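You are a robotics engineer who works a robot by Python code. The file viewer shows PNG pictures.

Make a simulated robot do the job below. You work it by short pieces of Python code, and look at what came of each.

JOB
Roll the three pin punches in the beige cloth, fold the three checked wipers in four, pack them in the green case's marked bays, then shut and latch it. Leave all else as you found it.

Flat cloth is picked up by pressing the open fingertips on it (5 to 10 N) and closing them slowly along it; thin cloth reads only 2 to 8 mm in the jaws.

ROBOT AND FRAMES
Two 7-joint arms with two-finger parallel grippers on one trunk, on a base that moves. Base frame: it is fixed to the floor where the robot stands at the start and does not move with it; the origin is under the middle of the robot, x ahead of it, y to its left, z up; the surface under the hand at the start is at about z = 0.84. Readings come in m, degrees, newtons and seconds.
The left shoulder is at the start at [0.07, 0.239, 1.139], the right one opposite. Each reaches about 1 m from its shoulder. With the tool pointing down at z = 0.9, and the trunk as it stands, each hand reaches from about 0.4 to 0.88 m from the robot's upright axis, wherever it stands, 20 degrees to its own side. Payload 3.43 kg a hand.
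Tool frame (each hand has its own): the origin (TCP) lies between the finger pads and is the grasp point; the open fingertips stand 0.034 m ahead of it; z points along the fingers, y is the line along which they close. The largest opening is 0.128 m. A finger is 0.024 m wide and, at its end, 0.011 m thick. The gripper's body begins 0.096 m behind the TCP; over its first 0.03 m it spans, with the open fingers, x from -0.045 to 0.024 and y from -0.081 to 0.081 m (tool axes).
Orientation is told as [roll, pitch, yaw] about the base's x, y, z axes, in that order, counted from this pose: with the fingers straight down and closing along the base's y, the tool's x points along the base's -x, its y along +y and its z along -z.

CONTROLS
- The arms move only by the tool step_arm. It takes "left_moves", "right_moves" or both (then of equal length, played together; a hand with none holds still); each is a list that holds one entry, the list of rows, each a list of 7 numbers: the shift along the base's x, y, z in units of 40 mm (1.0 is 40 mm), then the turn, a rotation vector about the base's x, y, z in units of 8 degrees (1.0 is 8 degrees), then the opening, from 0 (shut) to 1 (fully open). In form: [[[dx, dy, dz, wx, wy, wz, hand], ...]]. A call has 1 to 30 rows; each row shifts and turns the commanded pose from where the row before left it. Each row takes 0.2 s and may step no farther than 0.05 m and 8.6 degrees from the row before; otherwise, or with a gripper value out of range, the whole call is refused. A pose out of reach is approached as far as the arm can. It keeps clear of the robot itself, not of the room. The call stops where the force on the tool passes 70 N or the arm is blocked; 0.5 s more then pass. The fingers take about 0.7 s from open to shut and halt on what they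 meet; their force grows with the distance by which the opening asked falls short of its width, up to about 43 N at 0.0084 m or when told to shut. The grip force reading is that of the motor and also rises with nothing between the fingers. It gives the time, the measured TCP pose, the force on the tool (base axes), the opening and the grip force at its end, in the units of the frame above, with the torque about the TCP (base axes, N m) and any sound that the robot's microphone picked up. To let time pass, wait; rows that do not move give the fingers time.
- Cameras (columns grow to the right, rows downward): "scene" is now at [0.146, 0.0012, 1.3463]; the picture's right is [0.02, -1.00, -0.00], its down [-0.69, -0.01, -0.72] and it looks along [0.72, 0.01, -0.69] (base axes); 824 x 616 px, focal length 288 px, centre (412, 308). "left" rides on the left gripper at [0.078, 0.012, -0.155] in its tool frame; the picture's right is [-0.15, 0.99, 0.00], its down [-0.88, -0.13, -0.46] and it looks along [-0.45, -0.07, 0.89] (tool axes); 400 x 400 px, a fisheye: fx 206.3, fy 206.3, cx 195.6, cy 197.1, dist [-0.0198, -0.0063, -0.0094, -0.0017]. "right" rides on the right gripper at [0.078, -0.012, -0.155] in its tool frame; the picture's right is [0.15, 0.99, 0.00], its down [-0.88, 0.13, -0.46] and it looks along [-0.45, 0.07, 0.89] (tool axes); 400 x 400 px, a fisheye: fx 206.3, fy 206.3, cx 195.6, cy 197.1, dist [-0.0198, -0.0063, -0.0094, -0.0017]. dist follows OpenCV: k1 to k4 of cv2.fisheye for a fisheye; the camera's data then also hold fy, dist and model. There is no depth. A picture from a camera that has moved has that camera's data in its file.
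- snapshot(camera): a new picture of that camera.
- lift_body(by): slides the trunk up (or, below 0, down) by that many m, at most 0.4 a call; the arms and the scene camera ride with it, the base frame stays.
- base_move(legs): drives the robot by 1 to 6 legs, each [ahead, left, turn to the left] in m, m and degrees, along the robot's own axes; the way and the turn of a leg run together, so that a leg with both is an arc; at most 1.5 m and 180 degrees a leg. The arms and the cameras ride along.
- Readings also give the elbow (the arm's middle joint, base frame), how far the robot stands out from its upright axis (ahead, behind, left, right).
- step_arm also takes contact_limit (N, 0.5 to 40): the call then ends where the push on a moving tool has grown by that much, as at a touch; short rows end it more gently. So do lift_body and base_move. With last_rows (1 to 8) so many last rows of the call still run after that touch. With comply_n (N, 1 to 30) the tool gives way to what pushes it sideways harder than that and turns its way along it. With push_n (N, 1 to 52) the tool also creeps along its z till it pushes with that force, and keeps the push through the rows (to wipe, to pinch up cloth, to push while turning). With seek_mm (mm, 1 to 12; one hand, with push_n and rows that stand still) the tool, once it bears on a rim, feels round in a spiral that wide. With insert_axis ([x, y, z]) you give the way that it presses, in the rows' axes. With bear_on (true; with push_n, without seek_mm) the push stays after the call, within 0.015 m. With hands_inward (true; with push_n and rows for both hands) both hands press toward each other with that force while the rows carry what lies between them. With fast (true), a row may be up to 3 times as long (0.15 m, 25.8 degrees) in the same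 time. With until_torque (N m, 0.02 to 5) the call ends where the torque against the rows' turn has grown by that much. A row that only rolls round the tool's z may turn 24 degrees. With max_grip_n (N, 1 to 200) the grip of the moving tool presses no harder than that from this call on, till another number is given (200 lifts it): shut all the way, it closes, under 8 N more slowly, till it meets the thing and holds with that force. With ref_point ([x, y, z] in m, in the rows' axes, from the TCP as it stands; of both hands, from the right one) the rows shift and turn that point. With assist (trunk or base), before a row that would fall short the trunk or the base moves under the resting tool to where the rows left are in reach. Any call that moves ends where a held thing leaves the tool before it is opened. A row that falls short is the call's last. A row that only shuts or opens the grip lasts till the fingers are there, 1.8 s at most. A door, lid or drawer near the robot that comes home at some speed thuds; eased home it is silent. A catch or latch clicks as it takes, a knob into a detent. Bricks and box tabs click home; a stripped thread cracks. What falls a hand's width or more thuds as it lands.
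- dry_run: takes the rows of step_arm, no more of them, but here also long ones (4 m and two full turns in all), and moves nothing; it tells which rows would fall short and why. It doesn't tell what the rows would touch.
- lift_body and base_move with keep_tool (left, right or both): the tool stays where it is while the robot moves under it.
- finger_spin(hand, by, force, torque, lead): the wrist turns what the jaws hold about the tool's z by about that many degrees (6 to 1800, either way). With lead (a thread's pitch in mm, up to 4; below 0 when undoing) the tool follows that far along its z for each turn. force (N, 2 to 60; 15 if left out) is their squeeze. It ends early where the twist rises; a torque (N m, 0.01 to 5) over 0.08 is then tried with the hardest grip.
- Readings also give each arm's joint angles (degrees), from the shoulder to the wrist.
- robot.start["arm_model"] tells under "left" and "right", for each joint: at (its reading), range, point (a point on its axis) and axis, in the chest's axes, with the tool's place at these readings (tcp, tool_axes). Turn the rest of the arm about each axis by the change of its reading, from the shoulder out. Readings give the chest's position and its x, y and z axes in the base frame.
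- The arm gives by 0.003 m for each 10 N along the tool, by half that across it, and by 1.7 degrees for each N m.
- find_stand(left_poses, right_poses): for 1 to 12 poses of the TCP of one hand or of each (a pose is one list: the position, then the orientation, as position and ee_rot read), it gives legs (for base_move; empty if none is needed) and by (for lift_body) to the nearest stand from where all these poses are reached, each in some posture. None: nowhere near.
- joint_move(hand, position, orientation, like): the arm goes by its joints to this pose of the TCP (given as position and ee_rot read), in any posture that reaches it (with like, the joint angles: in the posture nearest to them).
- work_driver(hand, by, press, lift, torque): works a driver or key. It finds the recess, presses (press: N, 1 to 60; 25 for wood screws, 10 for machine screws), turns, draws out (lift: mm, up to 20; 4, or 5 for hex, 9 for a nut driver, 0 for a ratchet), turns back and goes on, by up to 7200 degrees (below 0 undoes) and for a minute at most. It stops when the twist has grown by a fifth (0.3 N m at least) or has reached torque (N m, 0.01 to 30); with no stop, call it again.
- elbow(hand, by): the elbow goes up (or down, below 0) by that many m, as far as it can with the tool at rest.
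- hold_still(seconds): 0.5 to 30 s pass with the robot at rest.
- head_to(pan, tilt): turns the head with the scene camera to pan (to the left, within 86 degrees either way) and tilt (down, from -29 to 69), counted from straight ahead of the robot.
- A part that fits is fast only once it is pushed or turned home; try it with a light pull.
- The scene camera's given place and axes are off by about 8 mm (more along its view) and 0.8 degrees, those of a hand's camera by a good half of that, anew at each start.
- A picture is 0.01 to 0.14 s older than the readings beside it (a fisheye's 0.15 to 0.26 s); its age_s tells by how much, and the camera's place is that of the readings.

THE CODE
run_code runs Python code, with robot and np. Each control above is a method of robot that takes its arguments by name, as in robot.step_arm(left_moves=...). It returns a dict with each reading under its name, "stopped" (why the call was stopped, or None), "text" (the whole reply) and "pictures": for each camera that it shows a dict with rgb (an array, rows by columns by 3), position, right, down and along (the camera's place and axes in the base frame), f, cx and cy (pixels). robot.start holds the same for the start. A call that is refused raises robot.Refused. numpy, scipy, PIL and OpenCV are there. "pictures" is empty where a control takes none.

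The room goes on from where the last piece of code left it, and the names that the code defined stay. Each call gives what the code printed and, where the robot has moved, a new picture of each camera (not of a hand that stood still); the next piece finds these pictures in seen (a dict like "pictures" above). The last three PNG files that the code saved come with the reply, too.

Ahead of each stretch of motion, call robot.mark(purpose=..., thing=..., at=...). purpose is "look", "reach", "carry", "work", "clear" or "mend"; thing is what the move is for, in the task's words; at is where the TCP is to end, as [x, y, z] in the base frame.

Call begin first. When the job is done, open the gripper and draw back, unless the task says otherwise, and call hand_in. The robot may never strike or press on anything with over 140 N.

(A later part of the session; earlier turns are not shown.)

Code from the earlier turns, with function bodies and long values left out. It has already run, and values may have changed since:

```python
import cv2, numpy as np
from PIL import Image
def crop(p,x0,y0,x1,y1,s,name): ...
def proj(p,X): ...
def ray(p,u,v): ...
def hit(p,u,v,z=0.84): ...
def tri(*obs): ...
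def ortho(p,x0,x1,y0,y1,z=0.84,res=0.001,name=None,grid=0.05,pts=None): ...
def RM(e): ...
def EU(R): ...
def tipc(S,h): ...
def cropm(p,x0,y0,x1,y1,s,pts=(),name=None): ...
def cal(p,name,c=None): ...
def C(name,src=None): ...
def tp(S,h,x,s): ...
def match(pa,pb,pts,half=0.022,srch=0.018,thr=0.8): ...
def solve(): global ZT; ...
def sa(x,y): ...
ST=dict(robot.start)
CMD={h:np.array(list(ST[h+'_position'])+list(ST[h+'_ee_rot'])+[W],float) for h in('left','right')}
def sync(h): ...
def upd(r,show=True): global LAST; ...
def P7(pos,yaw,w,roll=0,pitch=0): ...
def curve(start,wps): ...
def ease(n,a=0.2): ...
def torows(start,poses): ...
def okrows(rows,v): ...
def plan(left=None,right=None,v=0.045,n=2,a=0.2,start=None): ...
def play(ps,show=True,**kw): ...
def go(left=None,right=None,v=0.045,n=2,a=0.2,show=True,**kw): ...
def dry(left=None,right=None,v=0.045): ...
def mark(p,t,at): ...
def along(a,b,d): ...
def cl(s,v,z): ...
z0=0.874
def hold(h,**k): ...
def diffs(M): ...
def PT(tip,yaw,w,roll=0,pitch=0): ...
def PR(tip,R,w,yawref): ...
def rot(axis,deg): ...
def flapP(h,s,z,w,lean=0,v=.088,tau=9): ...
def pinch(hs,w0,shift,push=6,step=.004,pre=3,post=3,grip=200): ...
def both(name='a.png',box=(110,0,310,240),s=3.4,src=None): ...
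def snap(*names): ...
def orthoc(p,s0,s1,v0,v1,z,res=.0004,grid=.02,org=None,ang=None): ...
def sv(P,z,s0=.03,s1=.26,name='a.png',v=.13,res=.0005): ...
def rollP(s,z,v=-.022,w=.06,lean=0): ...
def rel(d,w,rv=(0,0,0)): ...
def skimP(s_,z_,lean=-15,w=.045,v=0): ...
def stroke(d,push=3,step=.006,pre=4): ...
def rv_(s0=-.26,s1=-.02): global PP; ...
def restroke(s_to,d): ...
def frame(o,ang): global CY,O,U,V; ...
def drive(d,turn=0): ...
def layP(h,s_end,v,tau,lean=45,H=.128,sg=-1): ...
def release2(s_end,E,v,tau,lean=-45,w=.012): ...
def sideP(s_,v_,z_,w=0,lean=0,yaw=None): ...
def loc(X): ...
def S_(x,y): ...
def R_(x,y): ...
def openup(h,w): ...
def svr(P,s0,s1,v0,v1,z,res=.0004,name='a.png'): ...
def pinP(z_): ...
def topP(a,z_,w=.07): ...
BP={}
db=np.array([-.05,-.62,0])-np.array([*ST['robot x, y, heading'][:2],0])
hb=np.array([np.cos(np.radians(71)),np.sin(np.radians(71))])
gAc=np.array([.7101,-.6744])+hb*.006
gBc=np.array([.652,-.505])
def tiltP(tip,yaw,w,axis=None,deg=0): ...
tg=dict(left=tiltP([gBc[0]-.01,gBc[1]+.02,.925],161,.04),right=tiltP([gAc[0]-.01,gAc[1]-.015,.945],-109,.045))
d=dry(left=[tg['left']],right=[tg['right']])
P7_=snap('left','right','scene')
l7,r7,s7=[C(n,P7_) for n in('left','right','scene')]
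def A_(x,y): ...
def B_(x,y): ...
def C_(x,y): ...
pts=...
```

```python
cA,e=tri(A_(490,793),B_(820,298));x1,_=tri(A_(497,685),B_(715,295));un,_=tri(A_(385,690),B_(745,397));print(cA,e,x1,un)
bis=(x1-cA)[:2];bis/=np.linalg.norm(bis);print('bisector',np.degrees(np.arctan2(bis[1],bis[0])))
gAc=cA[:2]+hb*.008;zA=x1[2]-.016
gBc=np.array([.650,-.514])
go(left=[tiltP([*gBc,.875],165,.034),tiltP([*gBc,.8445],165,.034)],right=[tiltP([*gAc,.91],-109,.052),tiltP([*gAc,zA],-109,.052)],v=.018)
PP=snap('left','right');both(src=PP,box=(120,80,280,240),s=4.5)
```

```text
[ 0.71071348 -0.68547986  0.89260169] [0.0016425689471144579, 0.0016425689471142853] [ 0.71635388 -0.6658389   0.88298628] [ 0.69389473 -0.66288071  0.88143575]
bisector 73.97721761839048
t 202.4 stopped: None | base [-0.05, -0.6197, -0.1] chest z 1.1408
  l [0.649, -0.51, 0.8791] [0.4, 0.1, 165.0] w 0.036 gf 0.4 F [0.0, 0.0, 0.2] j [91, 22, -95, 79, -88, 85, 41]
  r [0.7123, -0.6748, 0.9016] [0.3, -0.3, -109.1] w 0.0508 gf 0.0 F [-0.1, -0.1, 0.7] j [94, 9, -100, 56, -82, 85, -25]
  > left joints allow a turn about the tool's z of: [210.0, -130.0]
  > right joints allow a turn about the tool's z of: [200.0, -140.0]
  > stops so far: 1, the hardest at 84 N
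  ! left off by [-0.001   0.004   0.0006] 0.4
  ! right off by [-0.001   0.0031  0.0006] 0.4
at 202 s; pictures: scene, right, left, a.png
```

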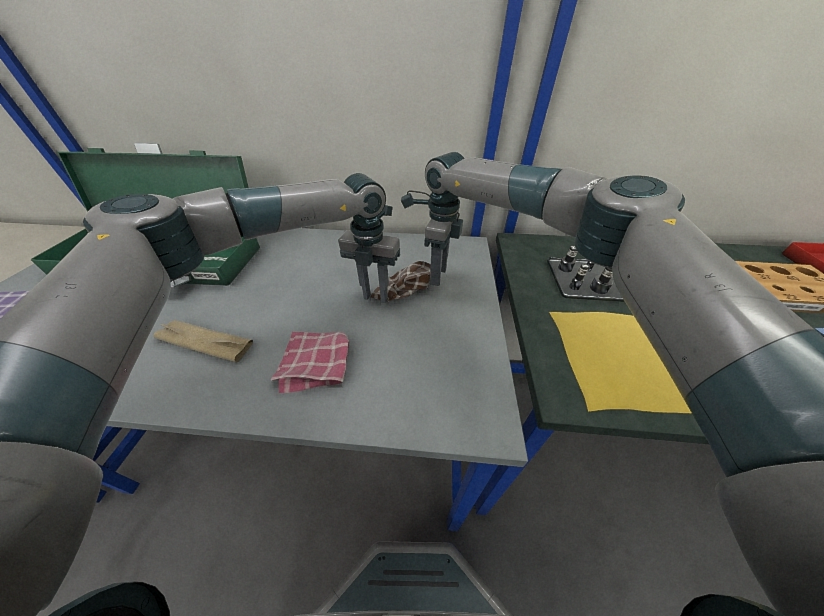

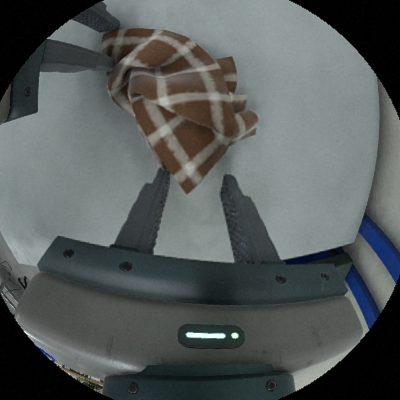

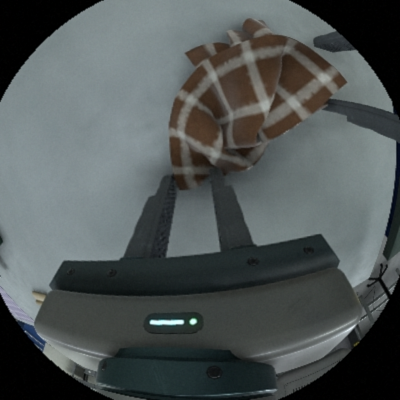

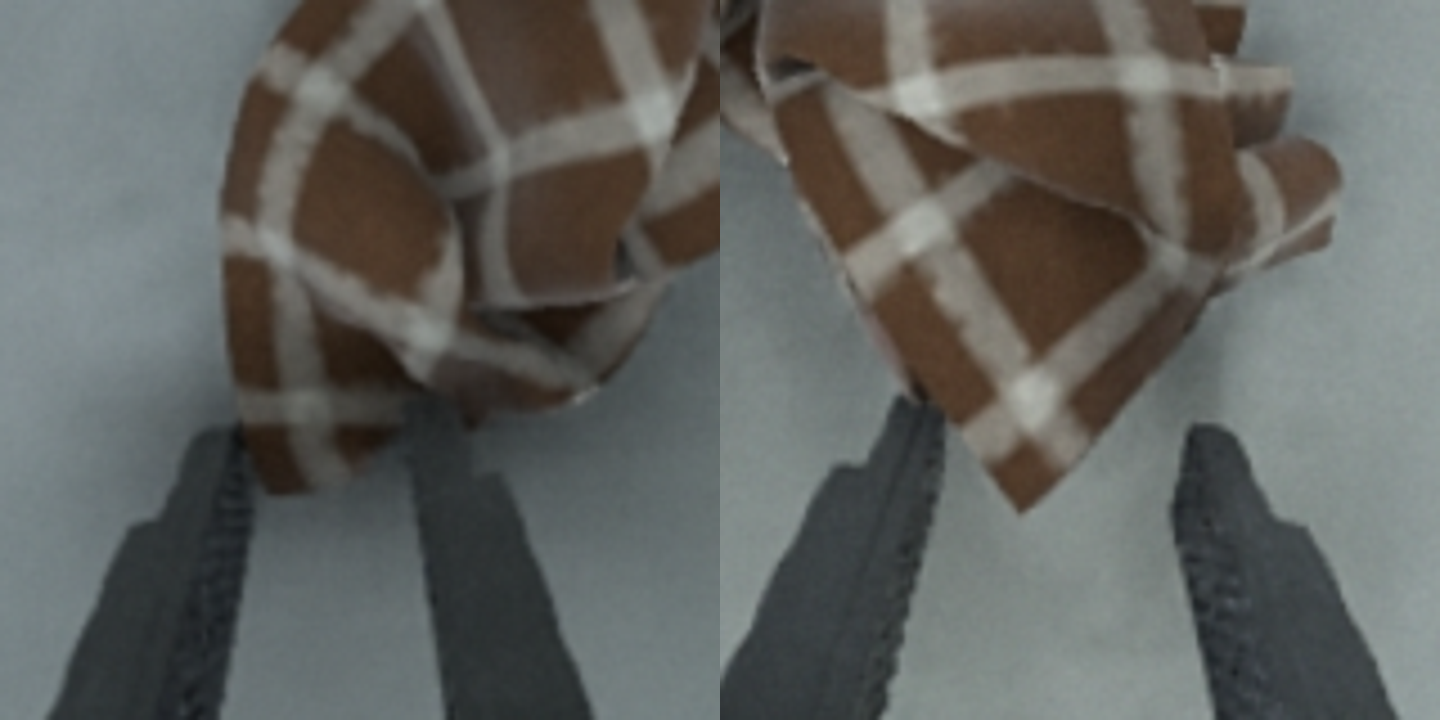

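```python
for h in CMD: sync(h)
mark('work','brown wiper',CMD['right'])
go(right=[hold('right',w=0)],left=[hold('left',dz=-.002)],n=7,a=0,show=False)
r_=pinch(['left'],.034,[0,0,0],push=6,step=.005,pre=2)
if r_['stopped']: go(left=[hold('left',w=0)],n=4,a=0)
PP=snap('left','right');both(src=PP,box=(120,80,280,240),s=4.5)
```

```text
t 207.1 stopped: None | base [-0.05, -0.6197, -0.1] chest z 1.1409
  l [0.6487, -0.5106, 0.8772] [0.4, 0.5, 164.8] w 0.0029 gf 43.6 F [-0.7, -0.1, 5.7] j [91, 22, -95, 79, -88, 84, 41]
  r [0.7121, -0.6752, 0.9024] [-0.2, 0.0, -109.1] w 0.0014 gf 27.7 F [-0.8, -0.2, 0.1] j [94, 9, -100, 55, -82, 85, -26]
  > left joints allow a turn about the tool's z of: [210.0, -130.0]
  > stops so far: 1, the hardest at 84 N
at 207 s; pictures: scene, right, left, a.png
```

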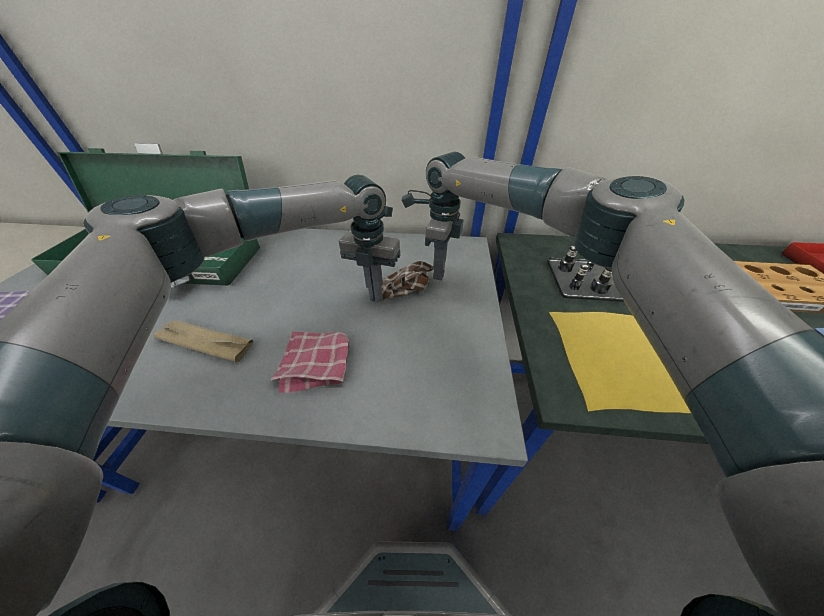

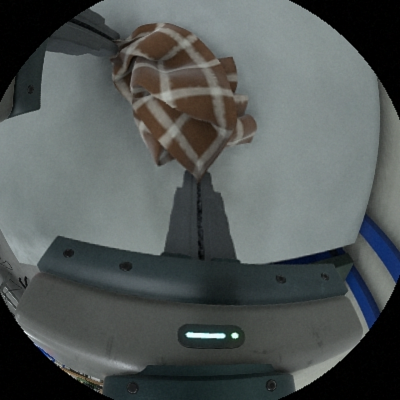

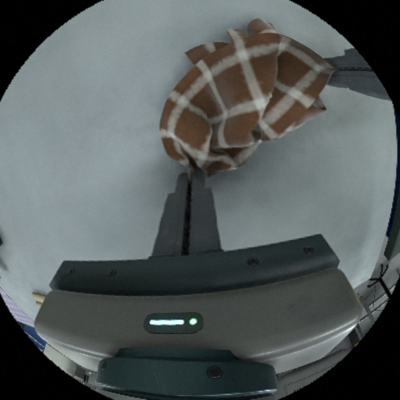

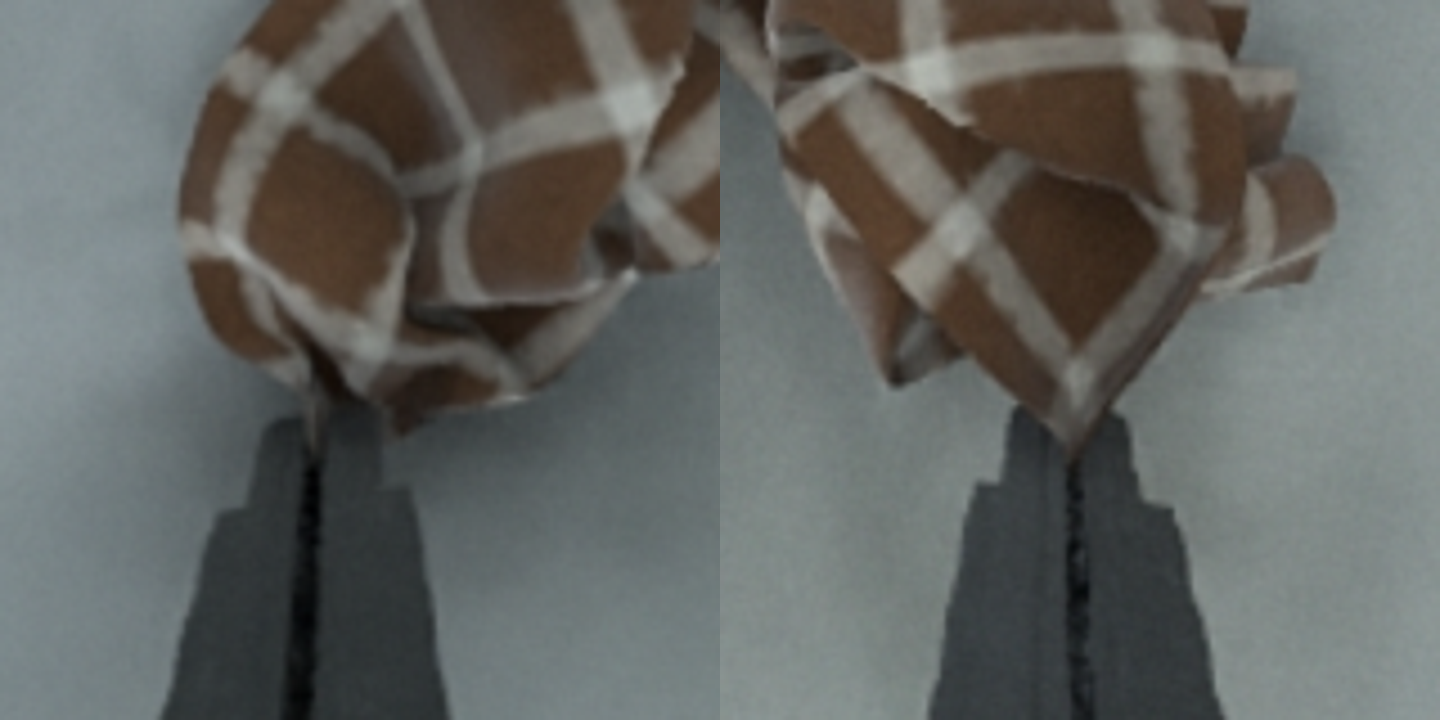

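```python
frame((.50,-.645),-3)
def hang(h,s_,z_,v,lean=0,tau=8,w=0): return flapP(h,s_,z_,w,lean,v=v,tau=tau)
wl=[tiltP([.645,-.508,.90],150,0),tiltP([.60,-.51,1.0],115,0),hang('left',-.02,1.11,.128,-8),hang('left',-.13,1.155,.131,-15)]
wr=[tiltP([.70,-.69,.925],-106,0),tiltP([.63,-.745,1.01],-100,0),hang('right',-.02,1.11,.128,-8),hang('right',-.13,1.155,.131,-15)]
d=dry(left=wl,right=wr)
ps=plan(wl,wr,v=.03);print(np.round([np.linalg.norm(a[:3]+RM(a[3:6])[:,2]*.025-b[:3]-RM(b[3:6])[:,2]*.025) for a,b in zip(ps['left'],ps['right'])],3))
if 'every row' in d['text']:
    mark('work','brown wiper',wr[-1])
    play(ps)
```

```text
every row is in reach
[0.18  0.182 0.187 0.192 0.2   0.21  0.222 0.232 0.24  0.245 0.25  0.254
 0.257 0.258 0.259 0.259 0.259 0.26  0.261 0.262 0.263 0.264 0.265]
t 213.1 stopped: None | base [-0.05, -0.6198, -0.1] chest z 1.1406
  l [0.3678, -0.5023, 1.185] [-15.2, 7.3, 85.1] w 0.0029 gf 42.9 F [0.2, -0.9, -0.6] j [119, 38, -71, 128, -65, 95, 3]
  r [0.3533, -0.7729, 1.1882] [15.0, 7.9, -90.8] w 0.0014 gf 27.3 F [-0.4, 0.2, -0.4] j [128, 44, -80, 131, -61, 91, 3]
  > left joints allow a turn about the tool's z of: [180.0, -200.0]
  > right joints allow a turn about the tool's z of: [190.0, -180.0]
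  > stops so far: 1, the hardest at 84 N
at 213 s; pictures: scene, right, left
```

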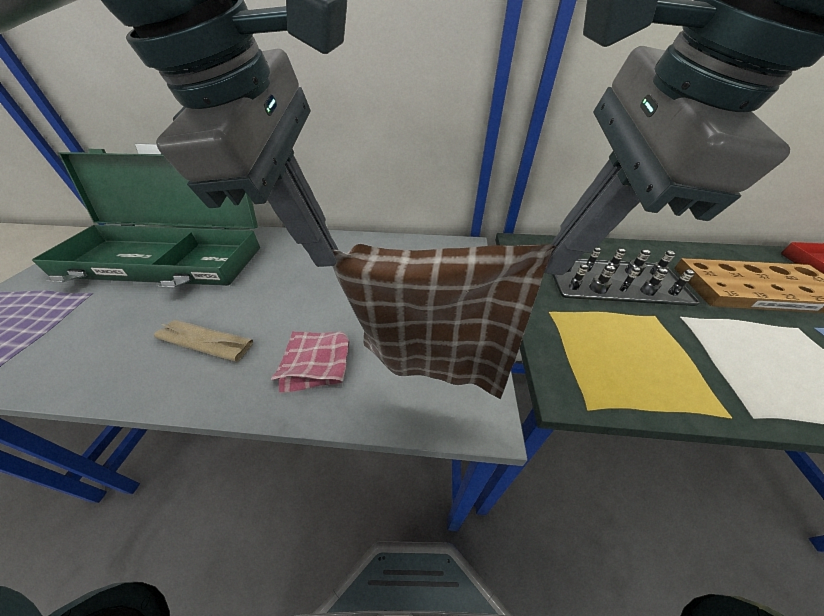

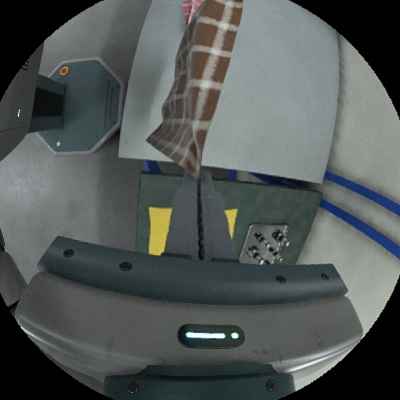

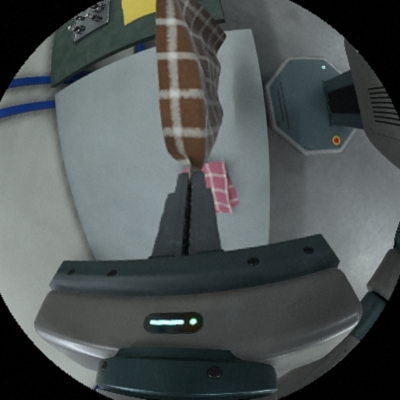

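```python
PP=snap('left','right','scene');cropm(PP['scene'],310,220,580,420,4.5,name='a.png');both('b.png',src=PP,box=(120,0,280,220),s=4.5)
```

```text
at 215 s; pictures: a.png, b.png
```

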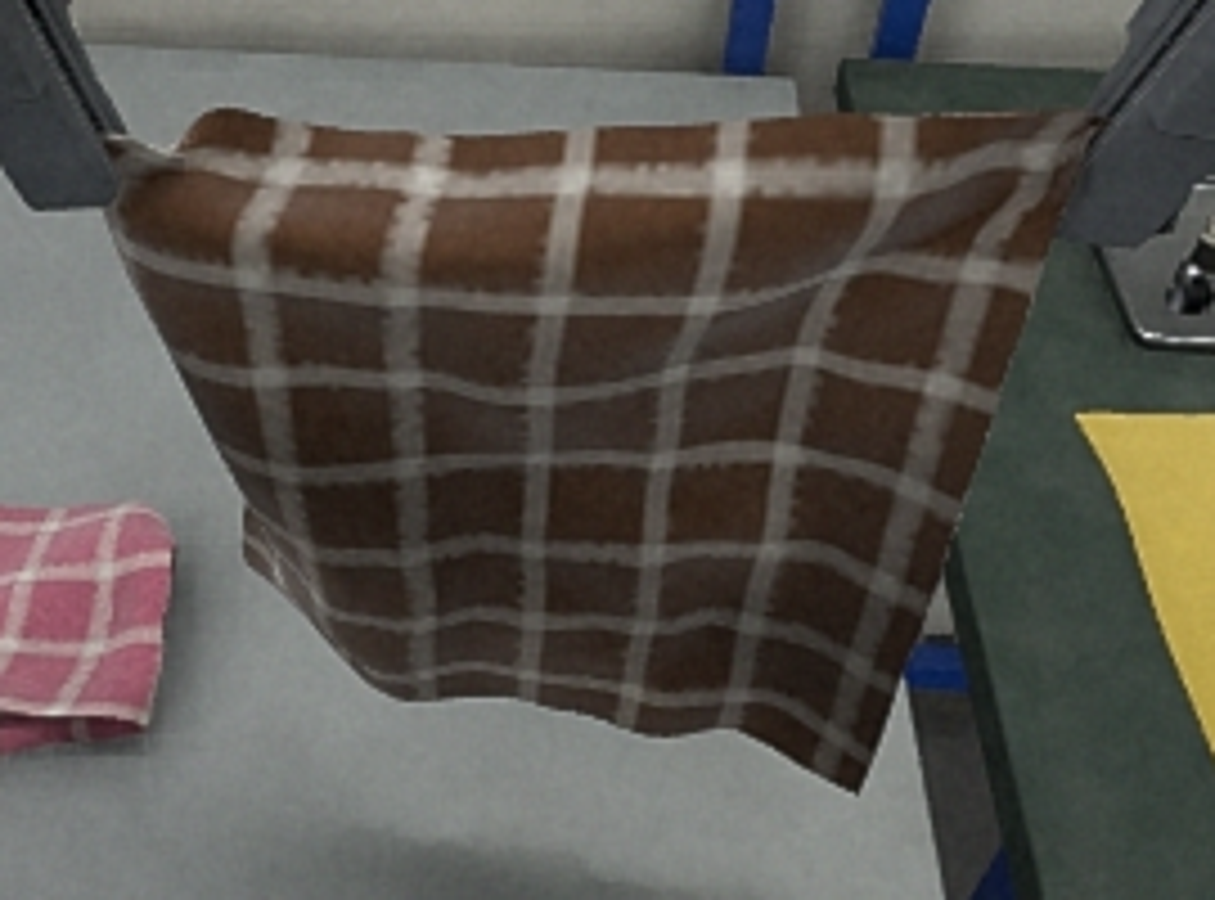

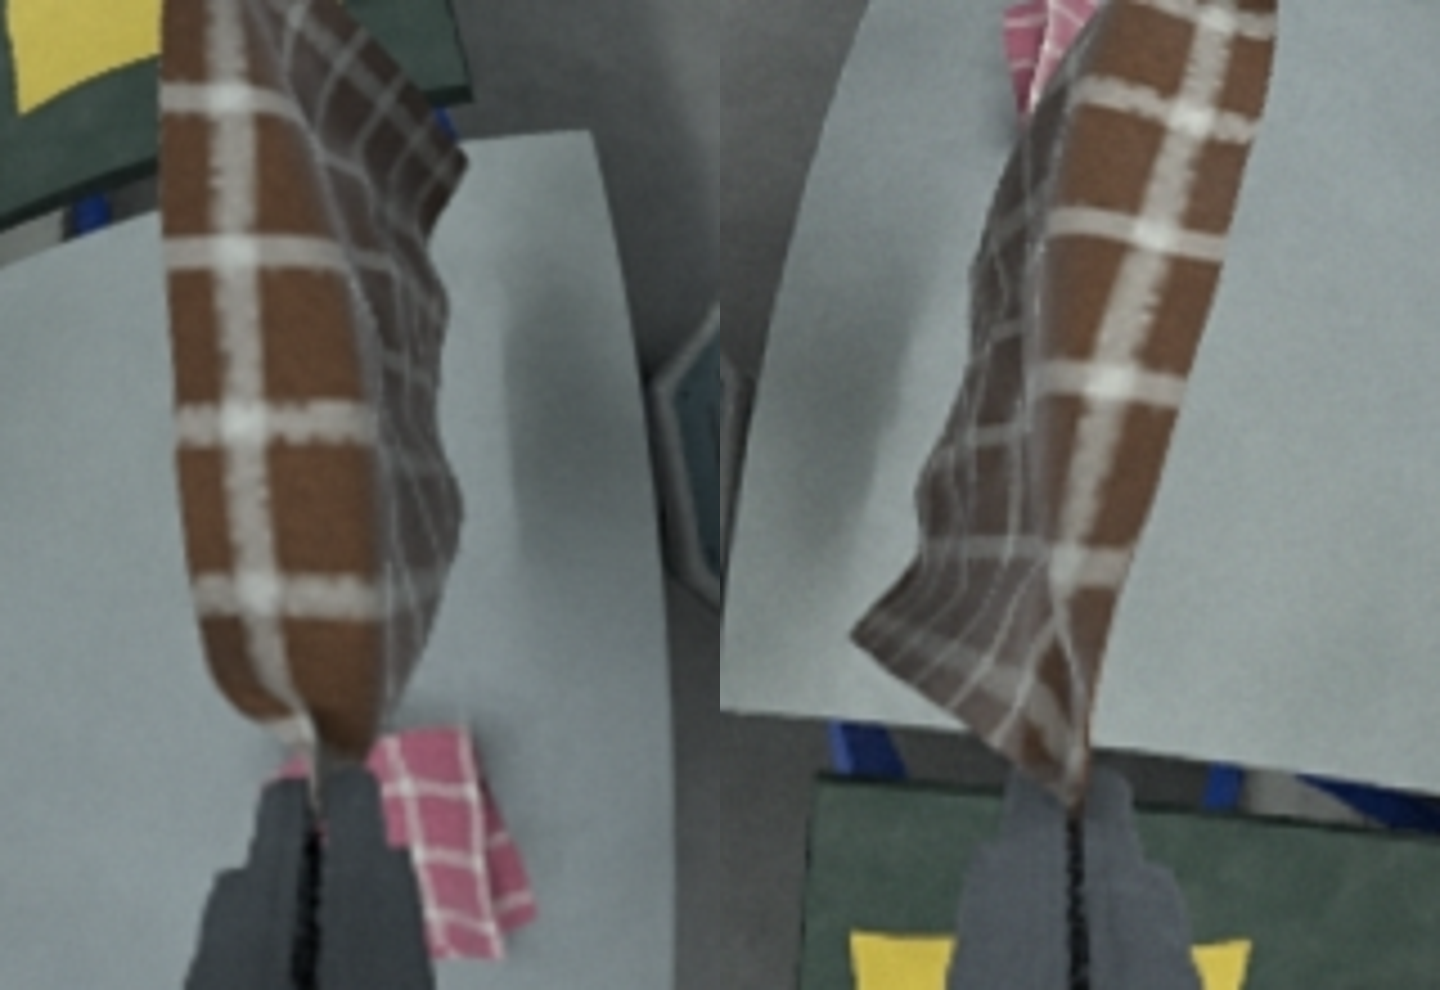

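```python
pts=[(-.175,.285,-18),(-.165,.262,-17),(-.13,.238,-14),(-.08,.205,-10),(0,.14,-4),(.09,.062,4),(.135,.022,8),(.155,.008,10)]
wp={h:[hang(h,s_,.84+h_,.133,l_) for s_,h_,l_ in pts] for h in CMD}
d=dry(**wp)
if 'every row' in d['text']:
    mark('work','brown wiper',wp['right'][-1])
    go(**wp,v=.022)
    PP=snap('left','right','scene');sv(PP,.843,-.16,.22,v=.18,res=.0007,name='a.png');both('b.png',src=PP,box=(110,60,290,240),s=4)
```

```text
every row is in reach
t 221.7 stopped: None | base [-0.05, -0.6198, -0.1] chest z 1.1409
  l [0.6687, -0.5157, 0.8781] [9.7, 7.5, 88.4] w 0.0029 gf 42.8 F [0.5, -0.2, 0.0] j [87, 18, -89, 62, -81, 91, -48]
  r [0.6525, -0.7907, 0.882] [-10.1, 8.0, -94.3] w 0.0014 gf 27.5 F [-2.0, -0.1, -0.7] j [91, 28, -97, 70, -74, 86, -45]
  > left joints allow a turn about the tool's z of: [120.0, -220.0]
  > right joints allow a turn about the tool's z of: [230.0, -120.0]
  > stops so far: 1, the hardest at 84 N
  ! left off by [ 0.0009  0.0002 -0.0031] 0.5
at 222 s; pictures: scene, right, left, a.png, b.png
```

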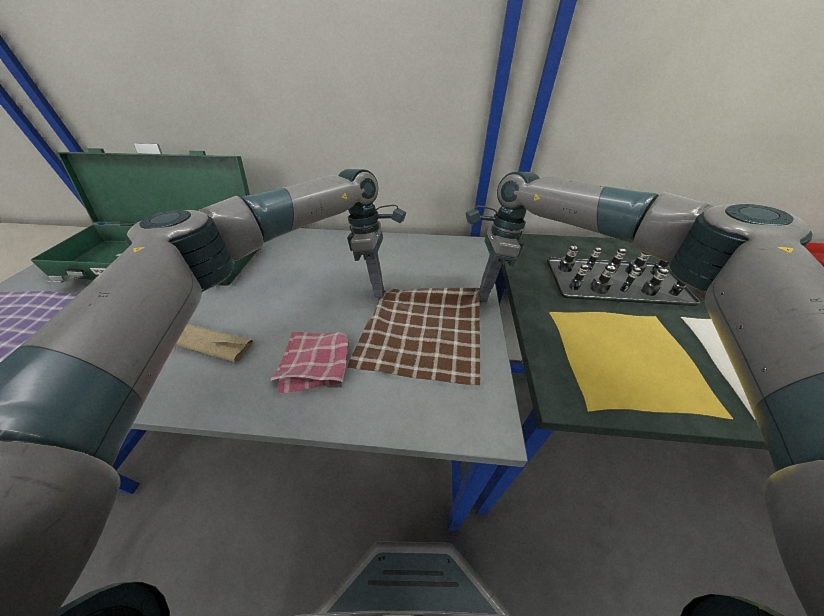

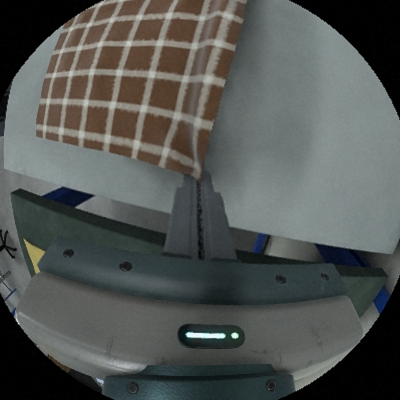

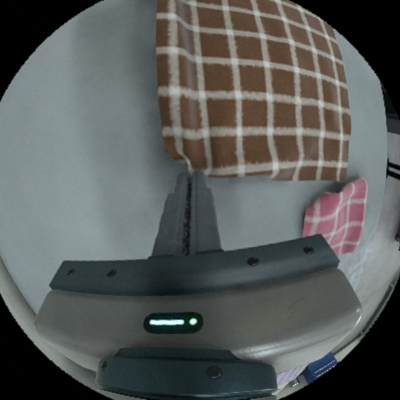

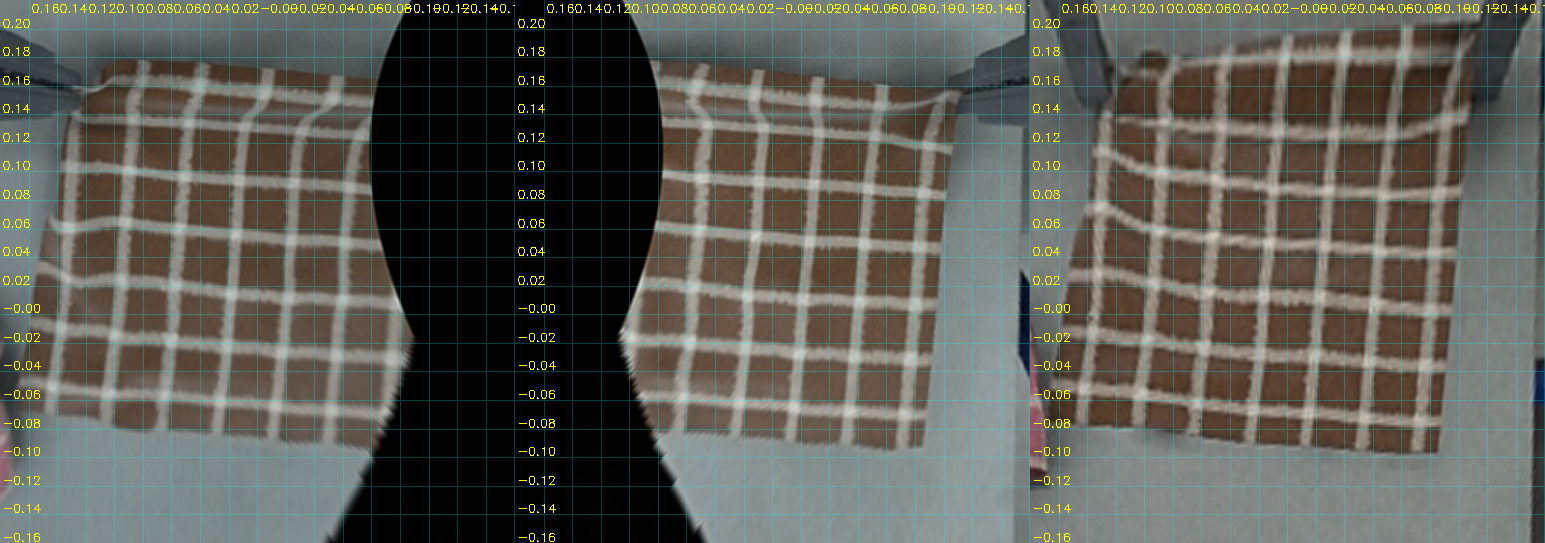

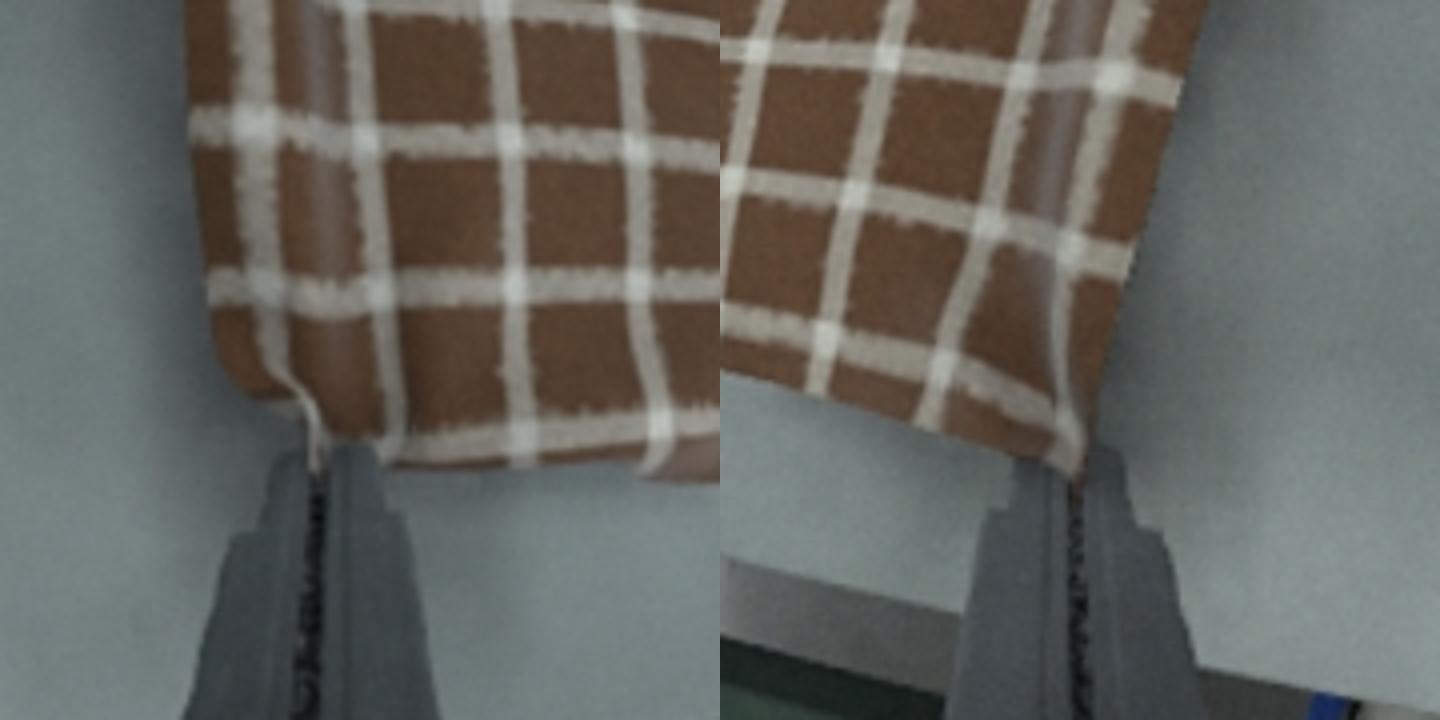

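```python
mark('clear','brown wiper',cl(.06,-.11,.93))
go(**{h:[hold(h,w=.02,dz=.002)] for h in CMD},n=3,a=0,show=False)
r_=go(left=[hang('left',.16,.853,.152,8,w=.026),hang('left',.14,.895,.155,4,w=.04),hang('left',.07,.91,.135,0,3,w=.05)],
      right=[hang('right',.158,.855,.152,8,w=.026),hang('right',.135,.895,.14,4,w=.04),hang('right',.05,.91,.105,0,3,w=.05)],v=.02)
PP=snap('left','right','scene');frame((.555,-.63),-8.5);sv(PP,.843,-.17,.17,v=.18,res=.0007,name='a.png');cropm(PP['left'],50,60,330,260,4.5,name='b.png');cropm(PP['scene'],330,260,510,400,6,name='c.png');
```

```text
t 230.9 stopped: None | base [-0.05, -0.6198, -0.1] chest z 1.14
  l [0.5774, -0.5117, 0.9412] [-0.3, 2.7, 87.3] w 0.0504 gf 0.1 F [0.6, -0.5, -0.1] j [93, 29, -89, 96, -86, 90, -25]
  r [0.5434, -0.754, 0.9447] [-0.1, 3.1, -93.1] w 0.0479 gf 0.0 F [-0.4, -0.4, -0.2] j [100, 34, -98, 104, -82, 83, -17]
  > left joints allow a turn about the tool's z of: [140.0, -200.0]
  > right joints allow a turn about the tool's z of: [190.0, -150.0]
  > stops so far: 1, the hardest at 84 N
at 231 s; pictures: scene, right, left, a.png, b.png, c.png
```

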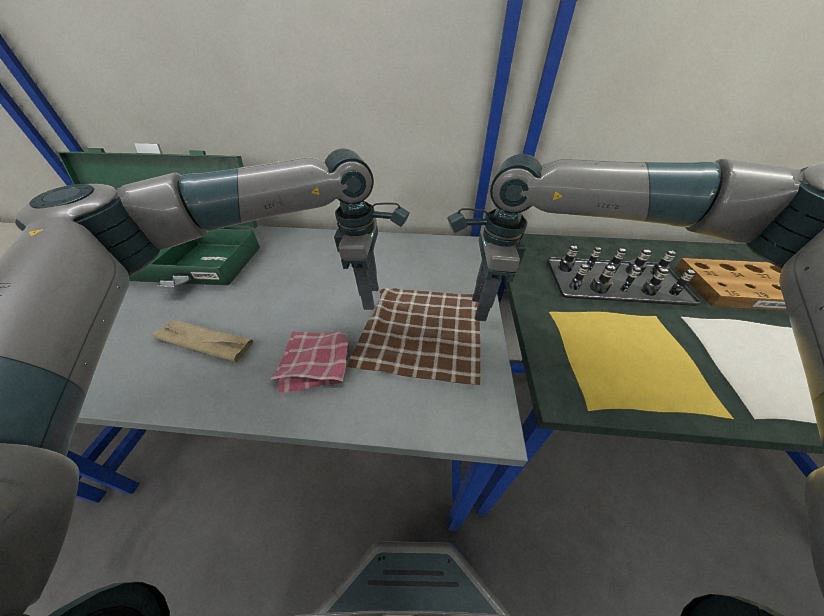

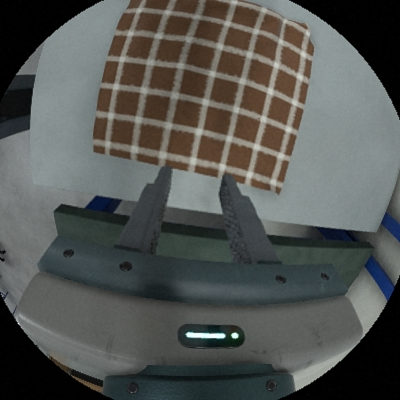

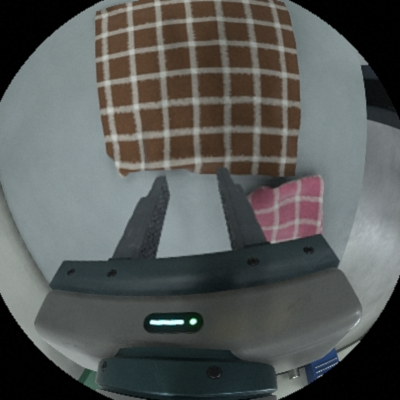

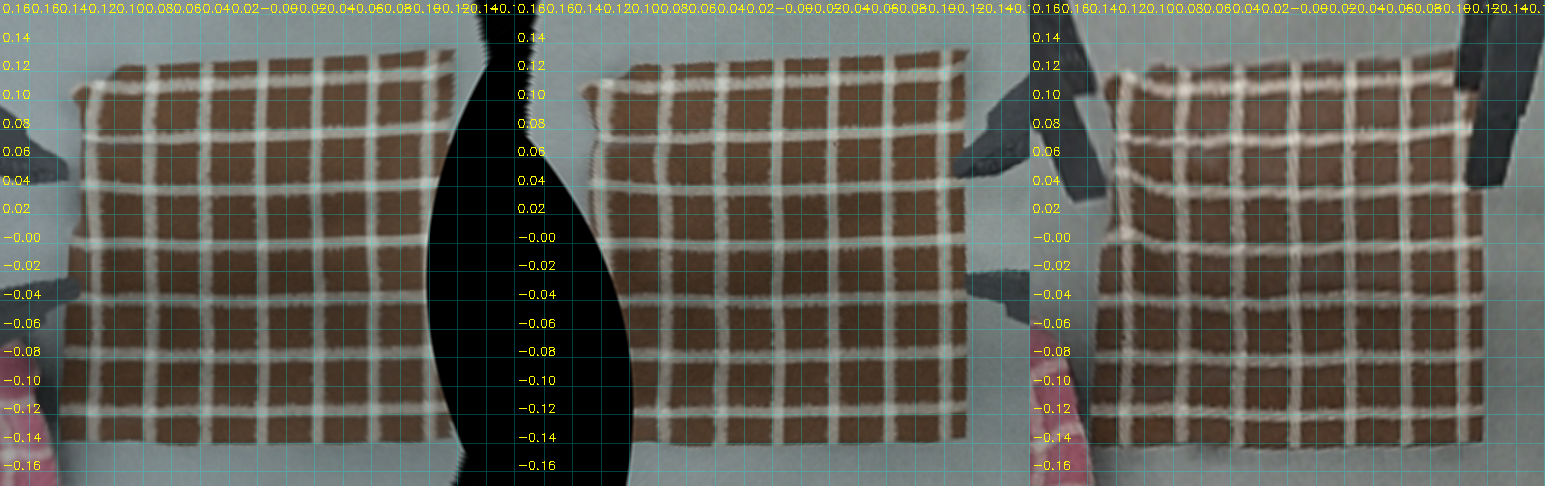

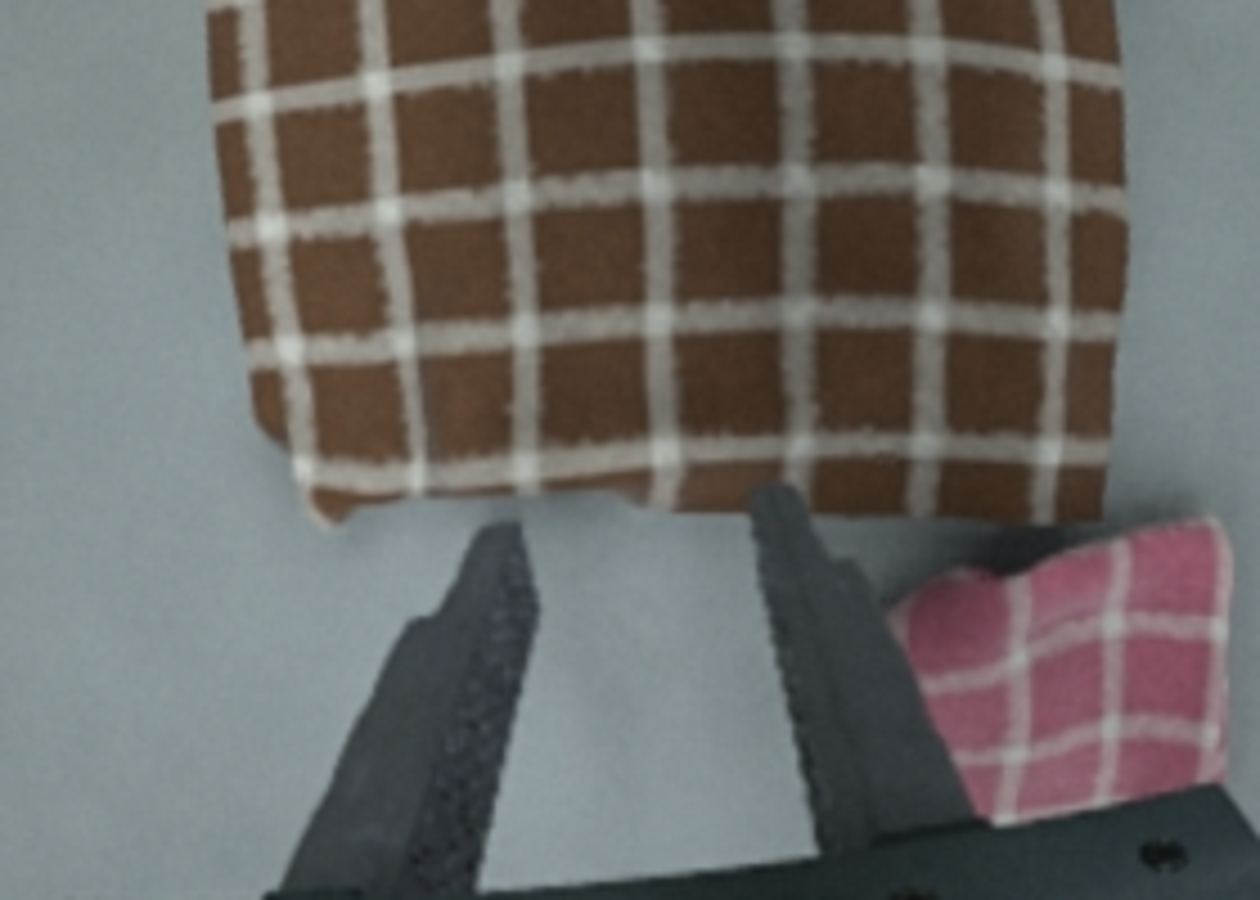

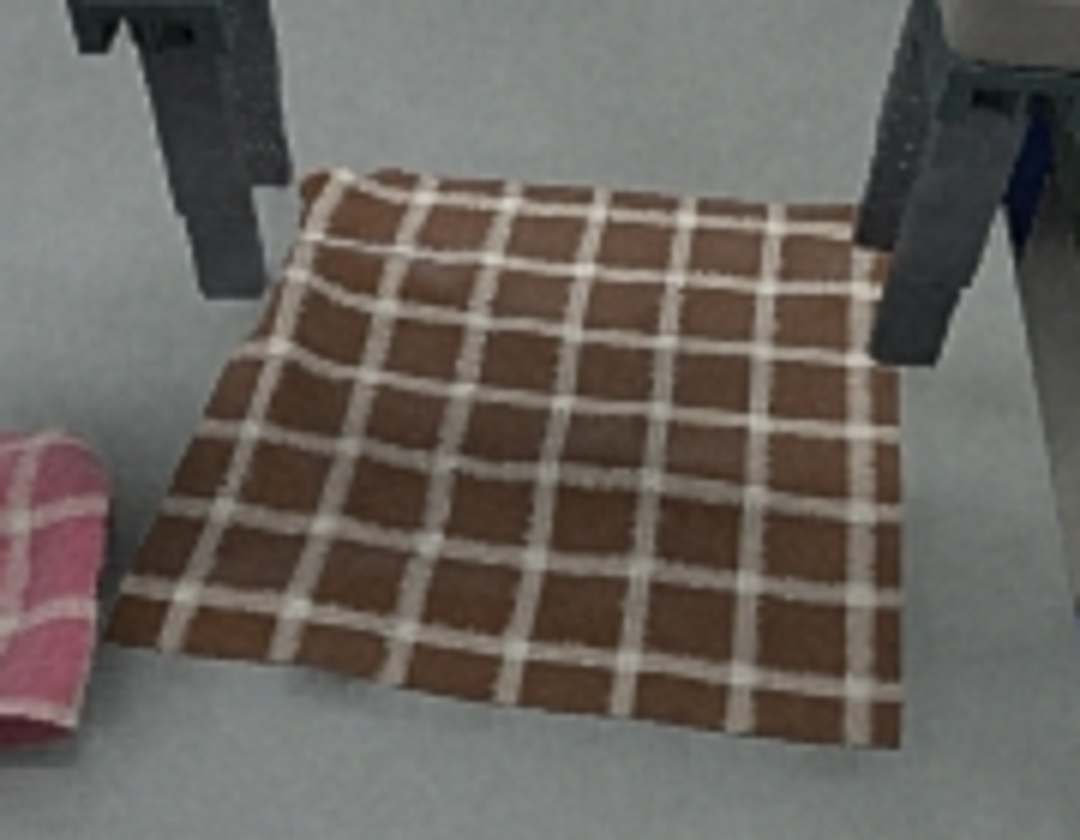

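```python
frame(cl(-.0025,.02,0),-8.5);VV=.112;TA=2
def lay2(h,s_end,v,tau,H=.122,lean=55):
    pts=[(.175,H+.016,14),(.15,H-.008,18),(.115,H-.036,25),(.06,.054,40),(.02,.022,lean-4),(0,.0115,lean)]
    return [flapP(h,s_end+a,.841+z_,0,-l_,v=v,tau=tau) for a,z_,l_ in pts]
d=dry(**{h:[flapP(h,0,.843,.05,v=VV,tau=TA),flapP(h,.04,.98,0,-5,v=VV,tau=TA)]+lay2(h,-.005,VV,TA) for h in CMD})
mark('reach','brown wiper',cl(0,-VV,z0))
go(**{h:[flapP(h,0,.86,.05,v=VV,tau=TA),flapP(h,0,.8438,.05,v=VV,tau=TA)] for h in CMD},v=.015,show=False)
def pinch2(hs,w0,push=8,step=.004):
    r=pinch(hs,w0,[0,0,0],push=push,step=step,pre=2)
    if r['stopped']: go(**{h:[hold(h,w=0)] for h in hs},n=4,a=0)
mark('work','brown wiper',cl(0,-VV,z0))
pinch2(['left','right'],.05)
PP=snap('left','right');sv(PP,.842,-.16,.16,v=.16,res=.0005,name='a.png')
```

```text
left hand would fall short: row 20 (row 20: joint 5 at its end (1 is at the shoulder); short by 0.008 m and 1.0 degrees; another posture of the arm reaches the last pose; with assist the robot looks for a place from which the rows are in reach)
t 246.4 stopped: None | base [-0.05, -0.6197, -0.1] chest z 1.141
  l [0.5727, -0.4977, 0.8756] [-0.4, 1.6, 81.8] w 0.0022 gf 11.7 F [0.8, -0.8, 7.1] j [89, 30, -92, 97, -91, 86, -31]
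  r [0.5382, -0.7206, 0.8756] [0.1, 1.8, -98.6] w 0.0022 gf 19.0 F [-1.1, -1.3, 8.7] j [95, 29, -101, 104, -88, 79, -7]
  > left joints allow a turn about the tool's z of: [140.0, -200.0]
  > right joints allow a turn about the tool's z of: [180.0, -160.0]
  > stops so far: 1, the hardest at 84 N
at 246 s; pictures: scene, right, left, a.png
```

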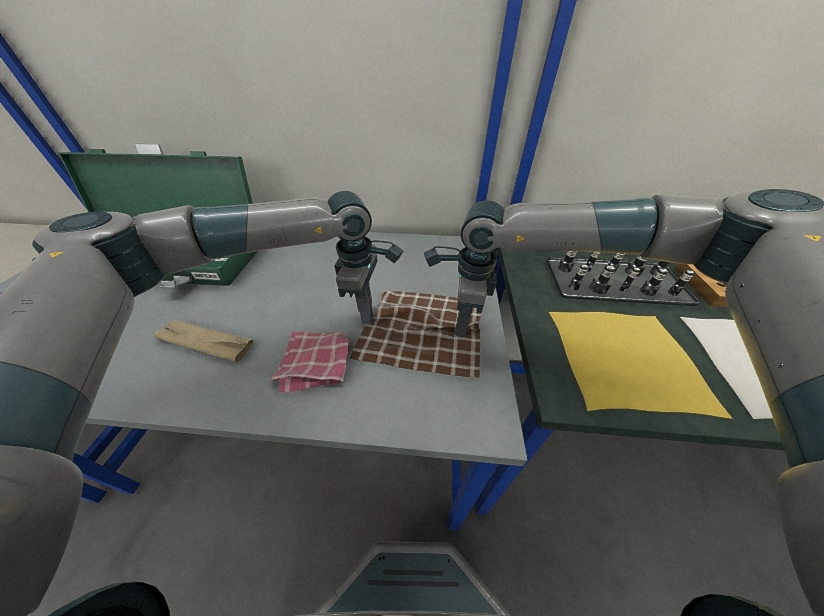

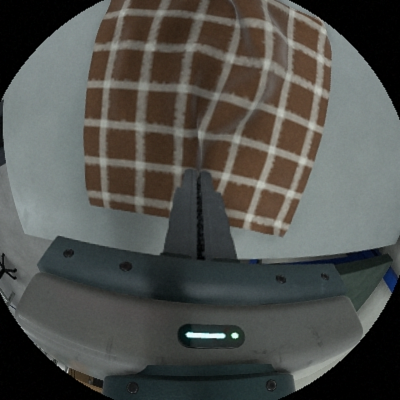

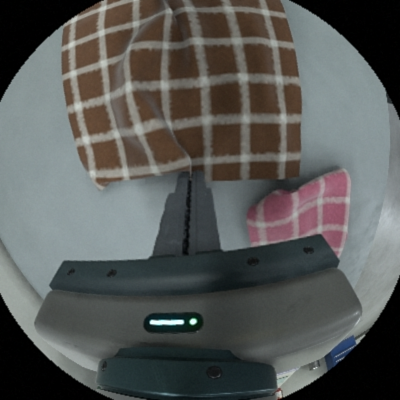

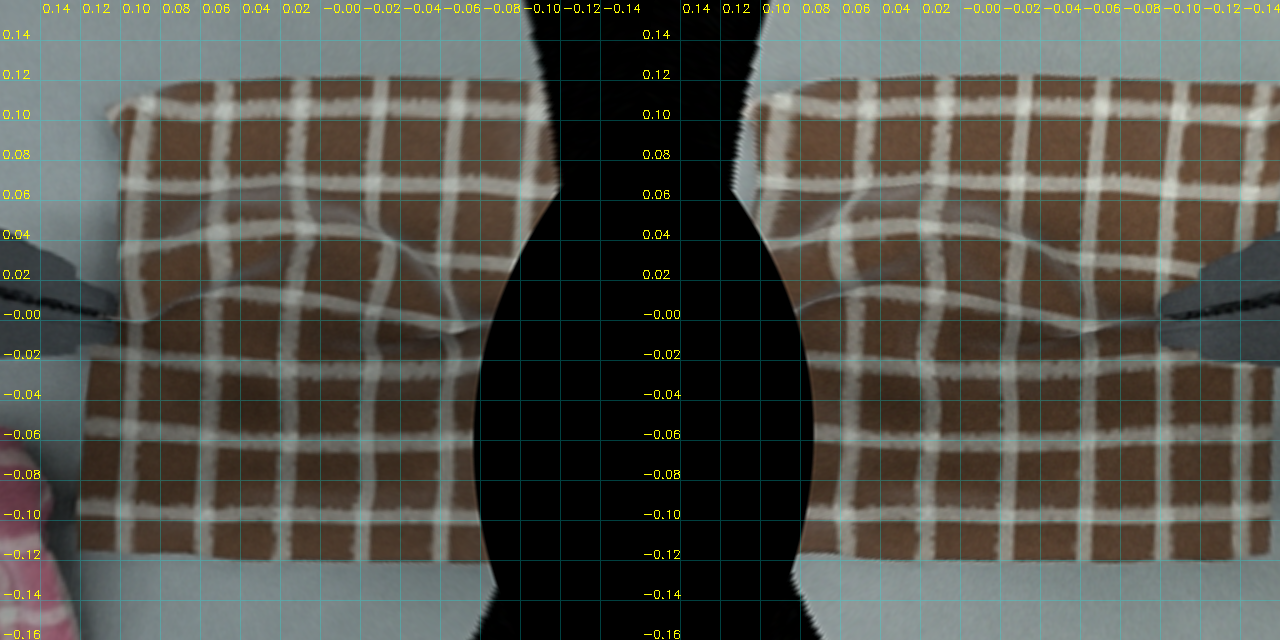

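```python
def ortho(p,x0,x1,y0,y1,z=0.84,res=0.001,name=None,grid=0.05,pts=None):
    xs=np.arange(x1,x0,-res); ys=np.arange(y1,y0,-res)
    X,Y=np.meshgrid(xs,ys,indexing='ij')
    uv=proj(p,np.stack([X,Y,np.full_like(X,z)],-1)).astype(np.float32)
    im=cv2.remap(np.ascontiguousarray(p['rgb']).astype(np.uint8),uv[...,0],uv[...,1],cv2.INTER_CUBIC)
    if grid:
        ov=im.copy();gx=np.arange(np.ceil(x0/grid),x1/grid)*grid;gy=np.arange(np.ceil(y0/grid),y1/grid)*grid
        for g in gx: r=int(round((x1-g)/res)); cv2.line(ov,(0,r),(im.shape[1],r),(0,255,255) if abs(g)>1e-6 else (255,0,0),1)
        for g in gy: c=int(round((y1-g)/res)); cv2.line(ov,(c,0),(c,im.shape[0]),(0,255,255) if abs(g)>1e-6 else (255,0,0),1)
        im=cv2.addWeighted(im,0.7,ov,0.3,0)
        for g in gx: cv2.putText(im,'%d'%round(g*100),(2,int(round((x1-g)/res))+4),0,0.4,(255,255,0),1)
        for g in gy:
            t='%d'%round(g*100);cv2.putText(im,t,(int(round((y1-g)/res))-4*len(t),12),0,0.4,(255,255,0),1)
    if pts is not None:
        for q in pts: cv2.drawMarker(im,(int(round((y1-q[1])/res)),int(round((x1-q[0])/res))),(0,255,0),cv2.MARKER_CROSS,12,1)
    if name: Image.fromarray(im).save(name)
    return im
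up=lambda h:[flapP(h,.002,.90,0,v=VV,tau=TA),flapP(h,.03,.975,0,-3,v=VV,tau=TA),flapP(h,.10,.995,0,-9,v=VV,tau=TA),flapP(h,.17,.98,0,-14,v=VV,tau=TA)]
d=dry(**{h:up(h)+lay2(h,-.005,VV,TA,lean=50)[1:] for h in CMD})
mark('work','brown wiper',up('right')[-1])
r_=go(**{h:up(h) for h in CMD},v=.025)
PP=snap('left','right','scene');both(src=PP,box=(130,0,270,200),s=4);cropm(PP['scene'],330,200,510,330,6,name='b.png');
```

```text
every row is in reach
t 250.0 stopped: None | base [-0.05, -0.6197, -0.1] chest z 1.1406
  l [0.7323, -0.5213, 1.0102] [-13.9, 1.7, 80.8] w 0.0022 gf 11.4 F [-0.3, -0.3, -0.1] j [97, 19, -87, 69, -94, 86, -49]
  r [0.6986, -0.7462, 1.0091] [13.8, 2.3, -97.6] w 0.0022 gf 19.1 F [0.1, 0.3, 0.1] j [103, 24, -96, 80, -90, 83, -26]
  > left joints allow a turn about the tool's z of: [120.0, -220.0]
  > right joints allow a turn about the tool's z of: [200.0, -140.0]
  > stops so far: 1, the hardest at 84 N
  ! right off by [-0.0002 -0.0005 -0.0039] 0.6
at 250 s; pictures: scene, right, left, a.png, b.png
```

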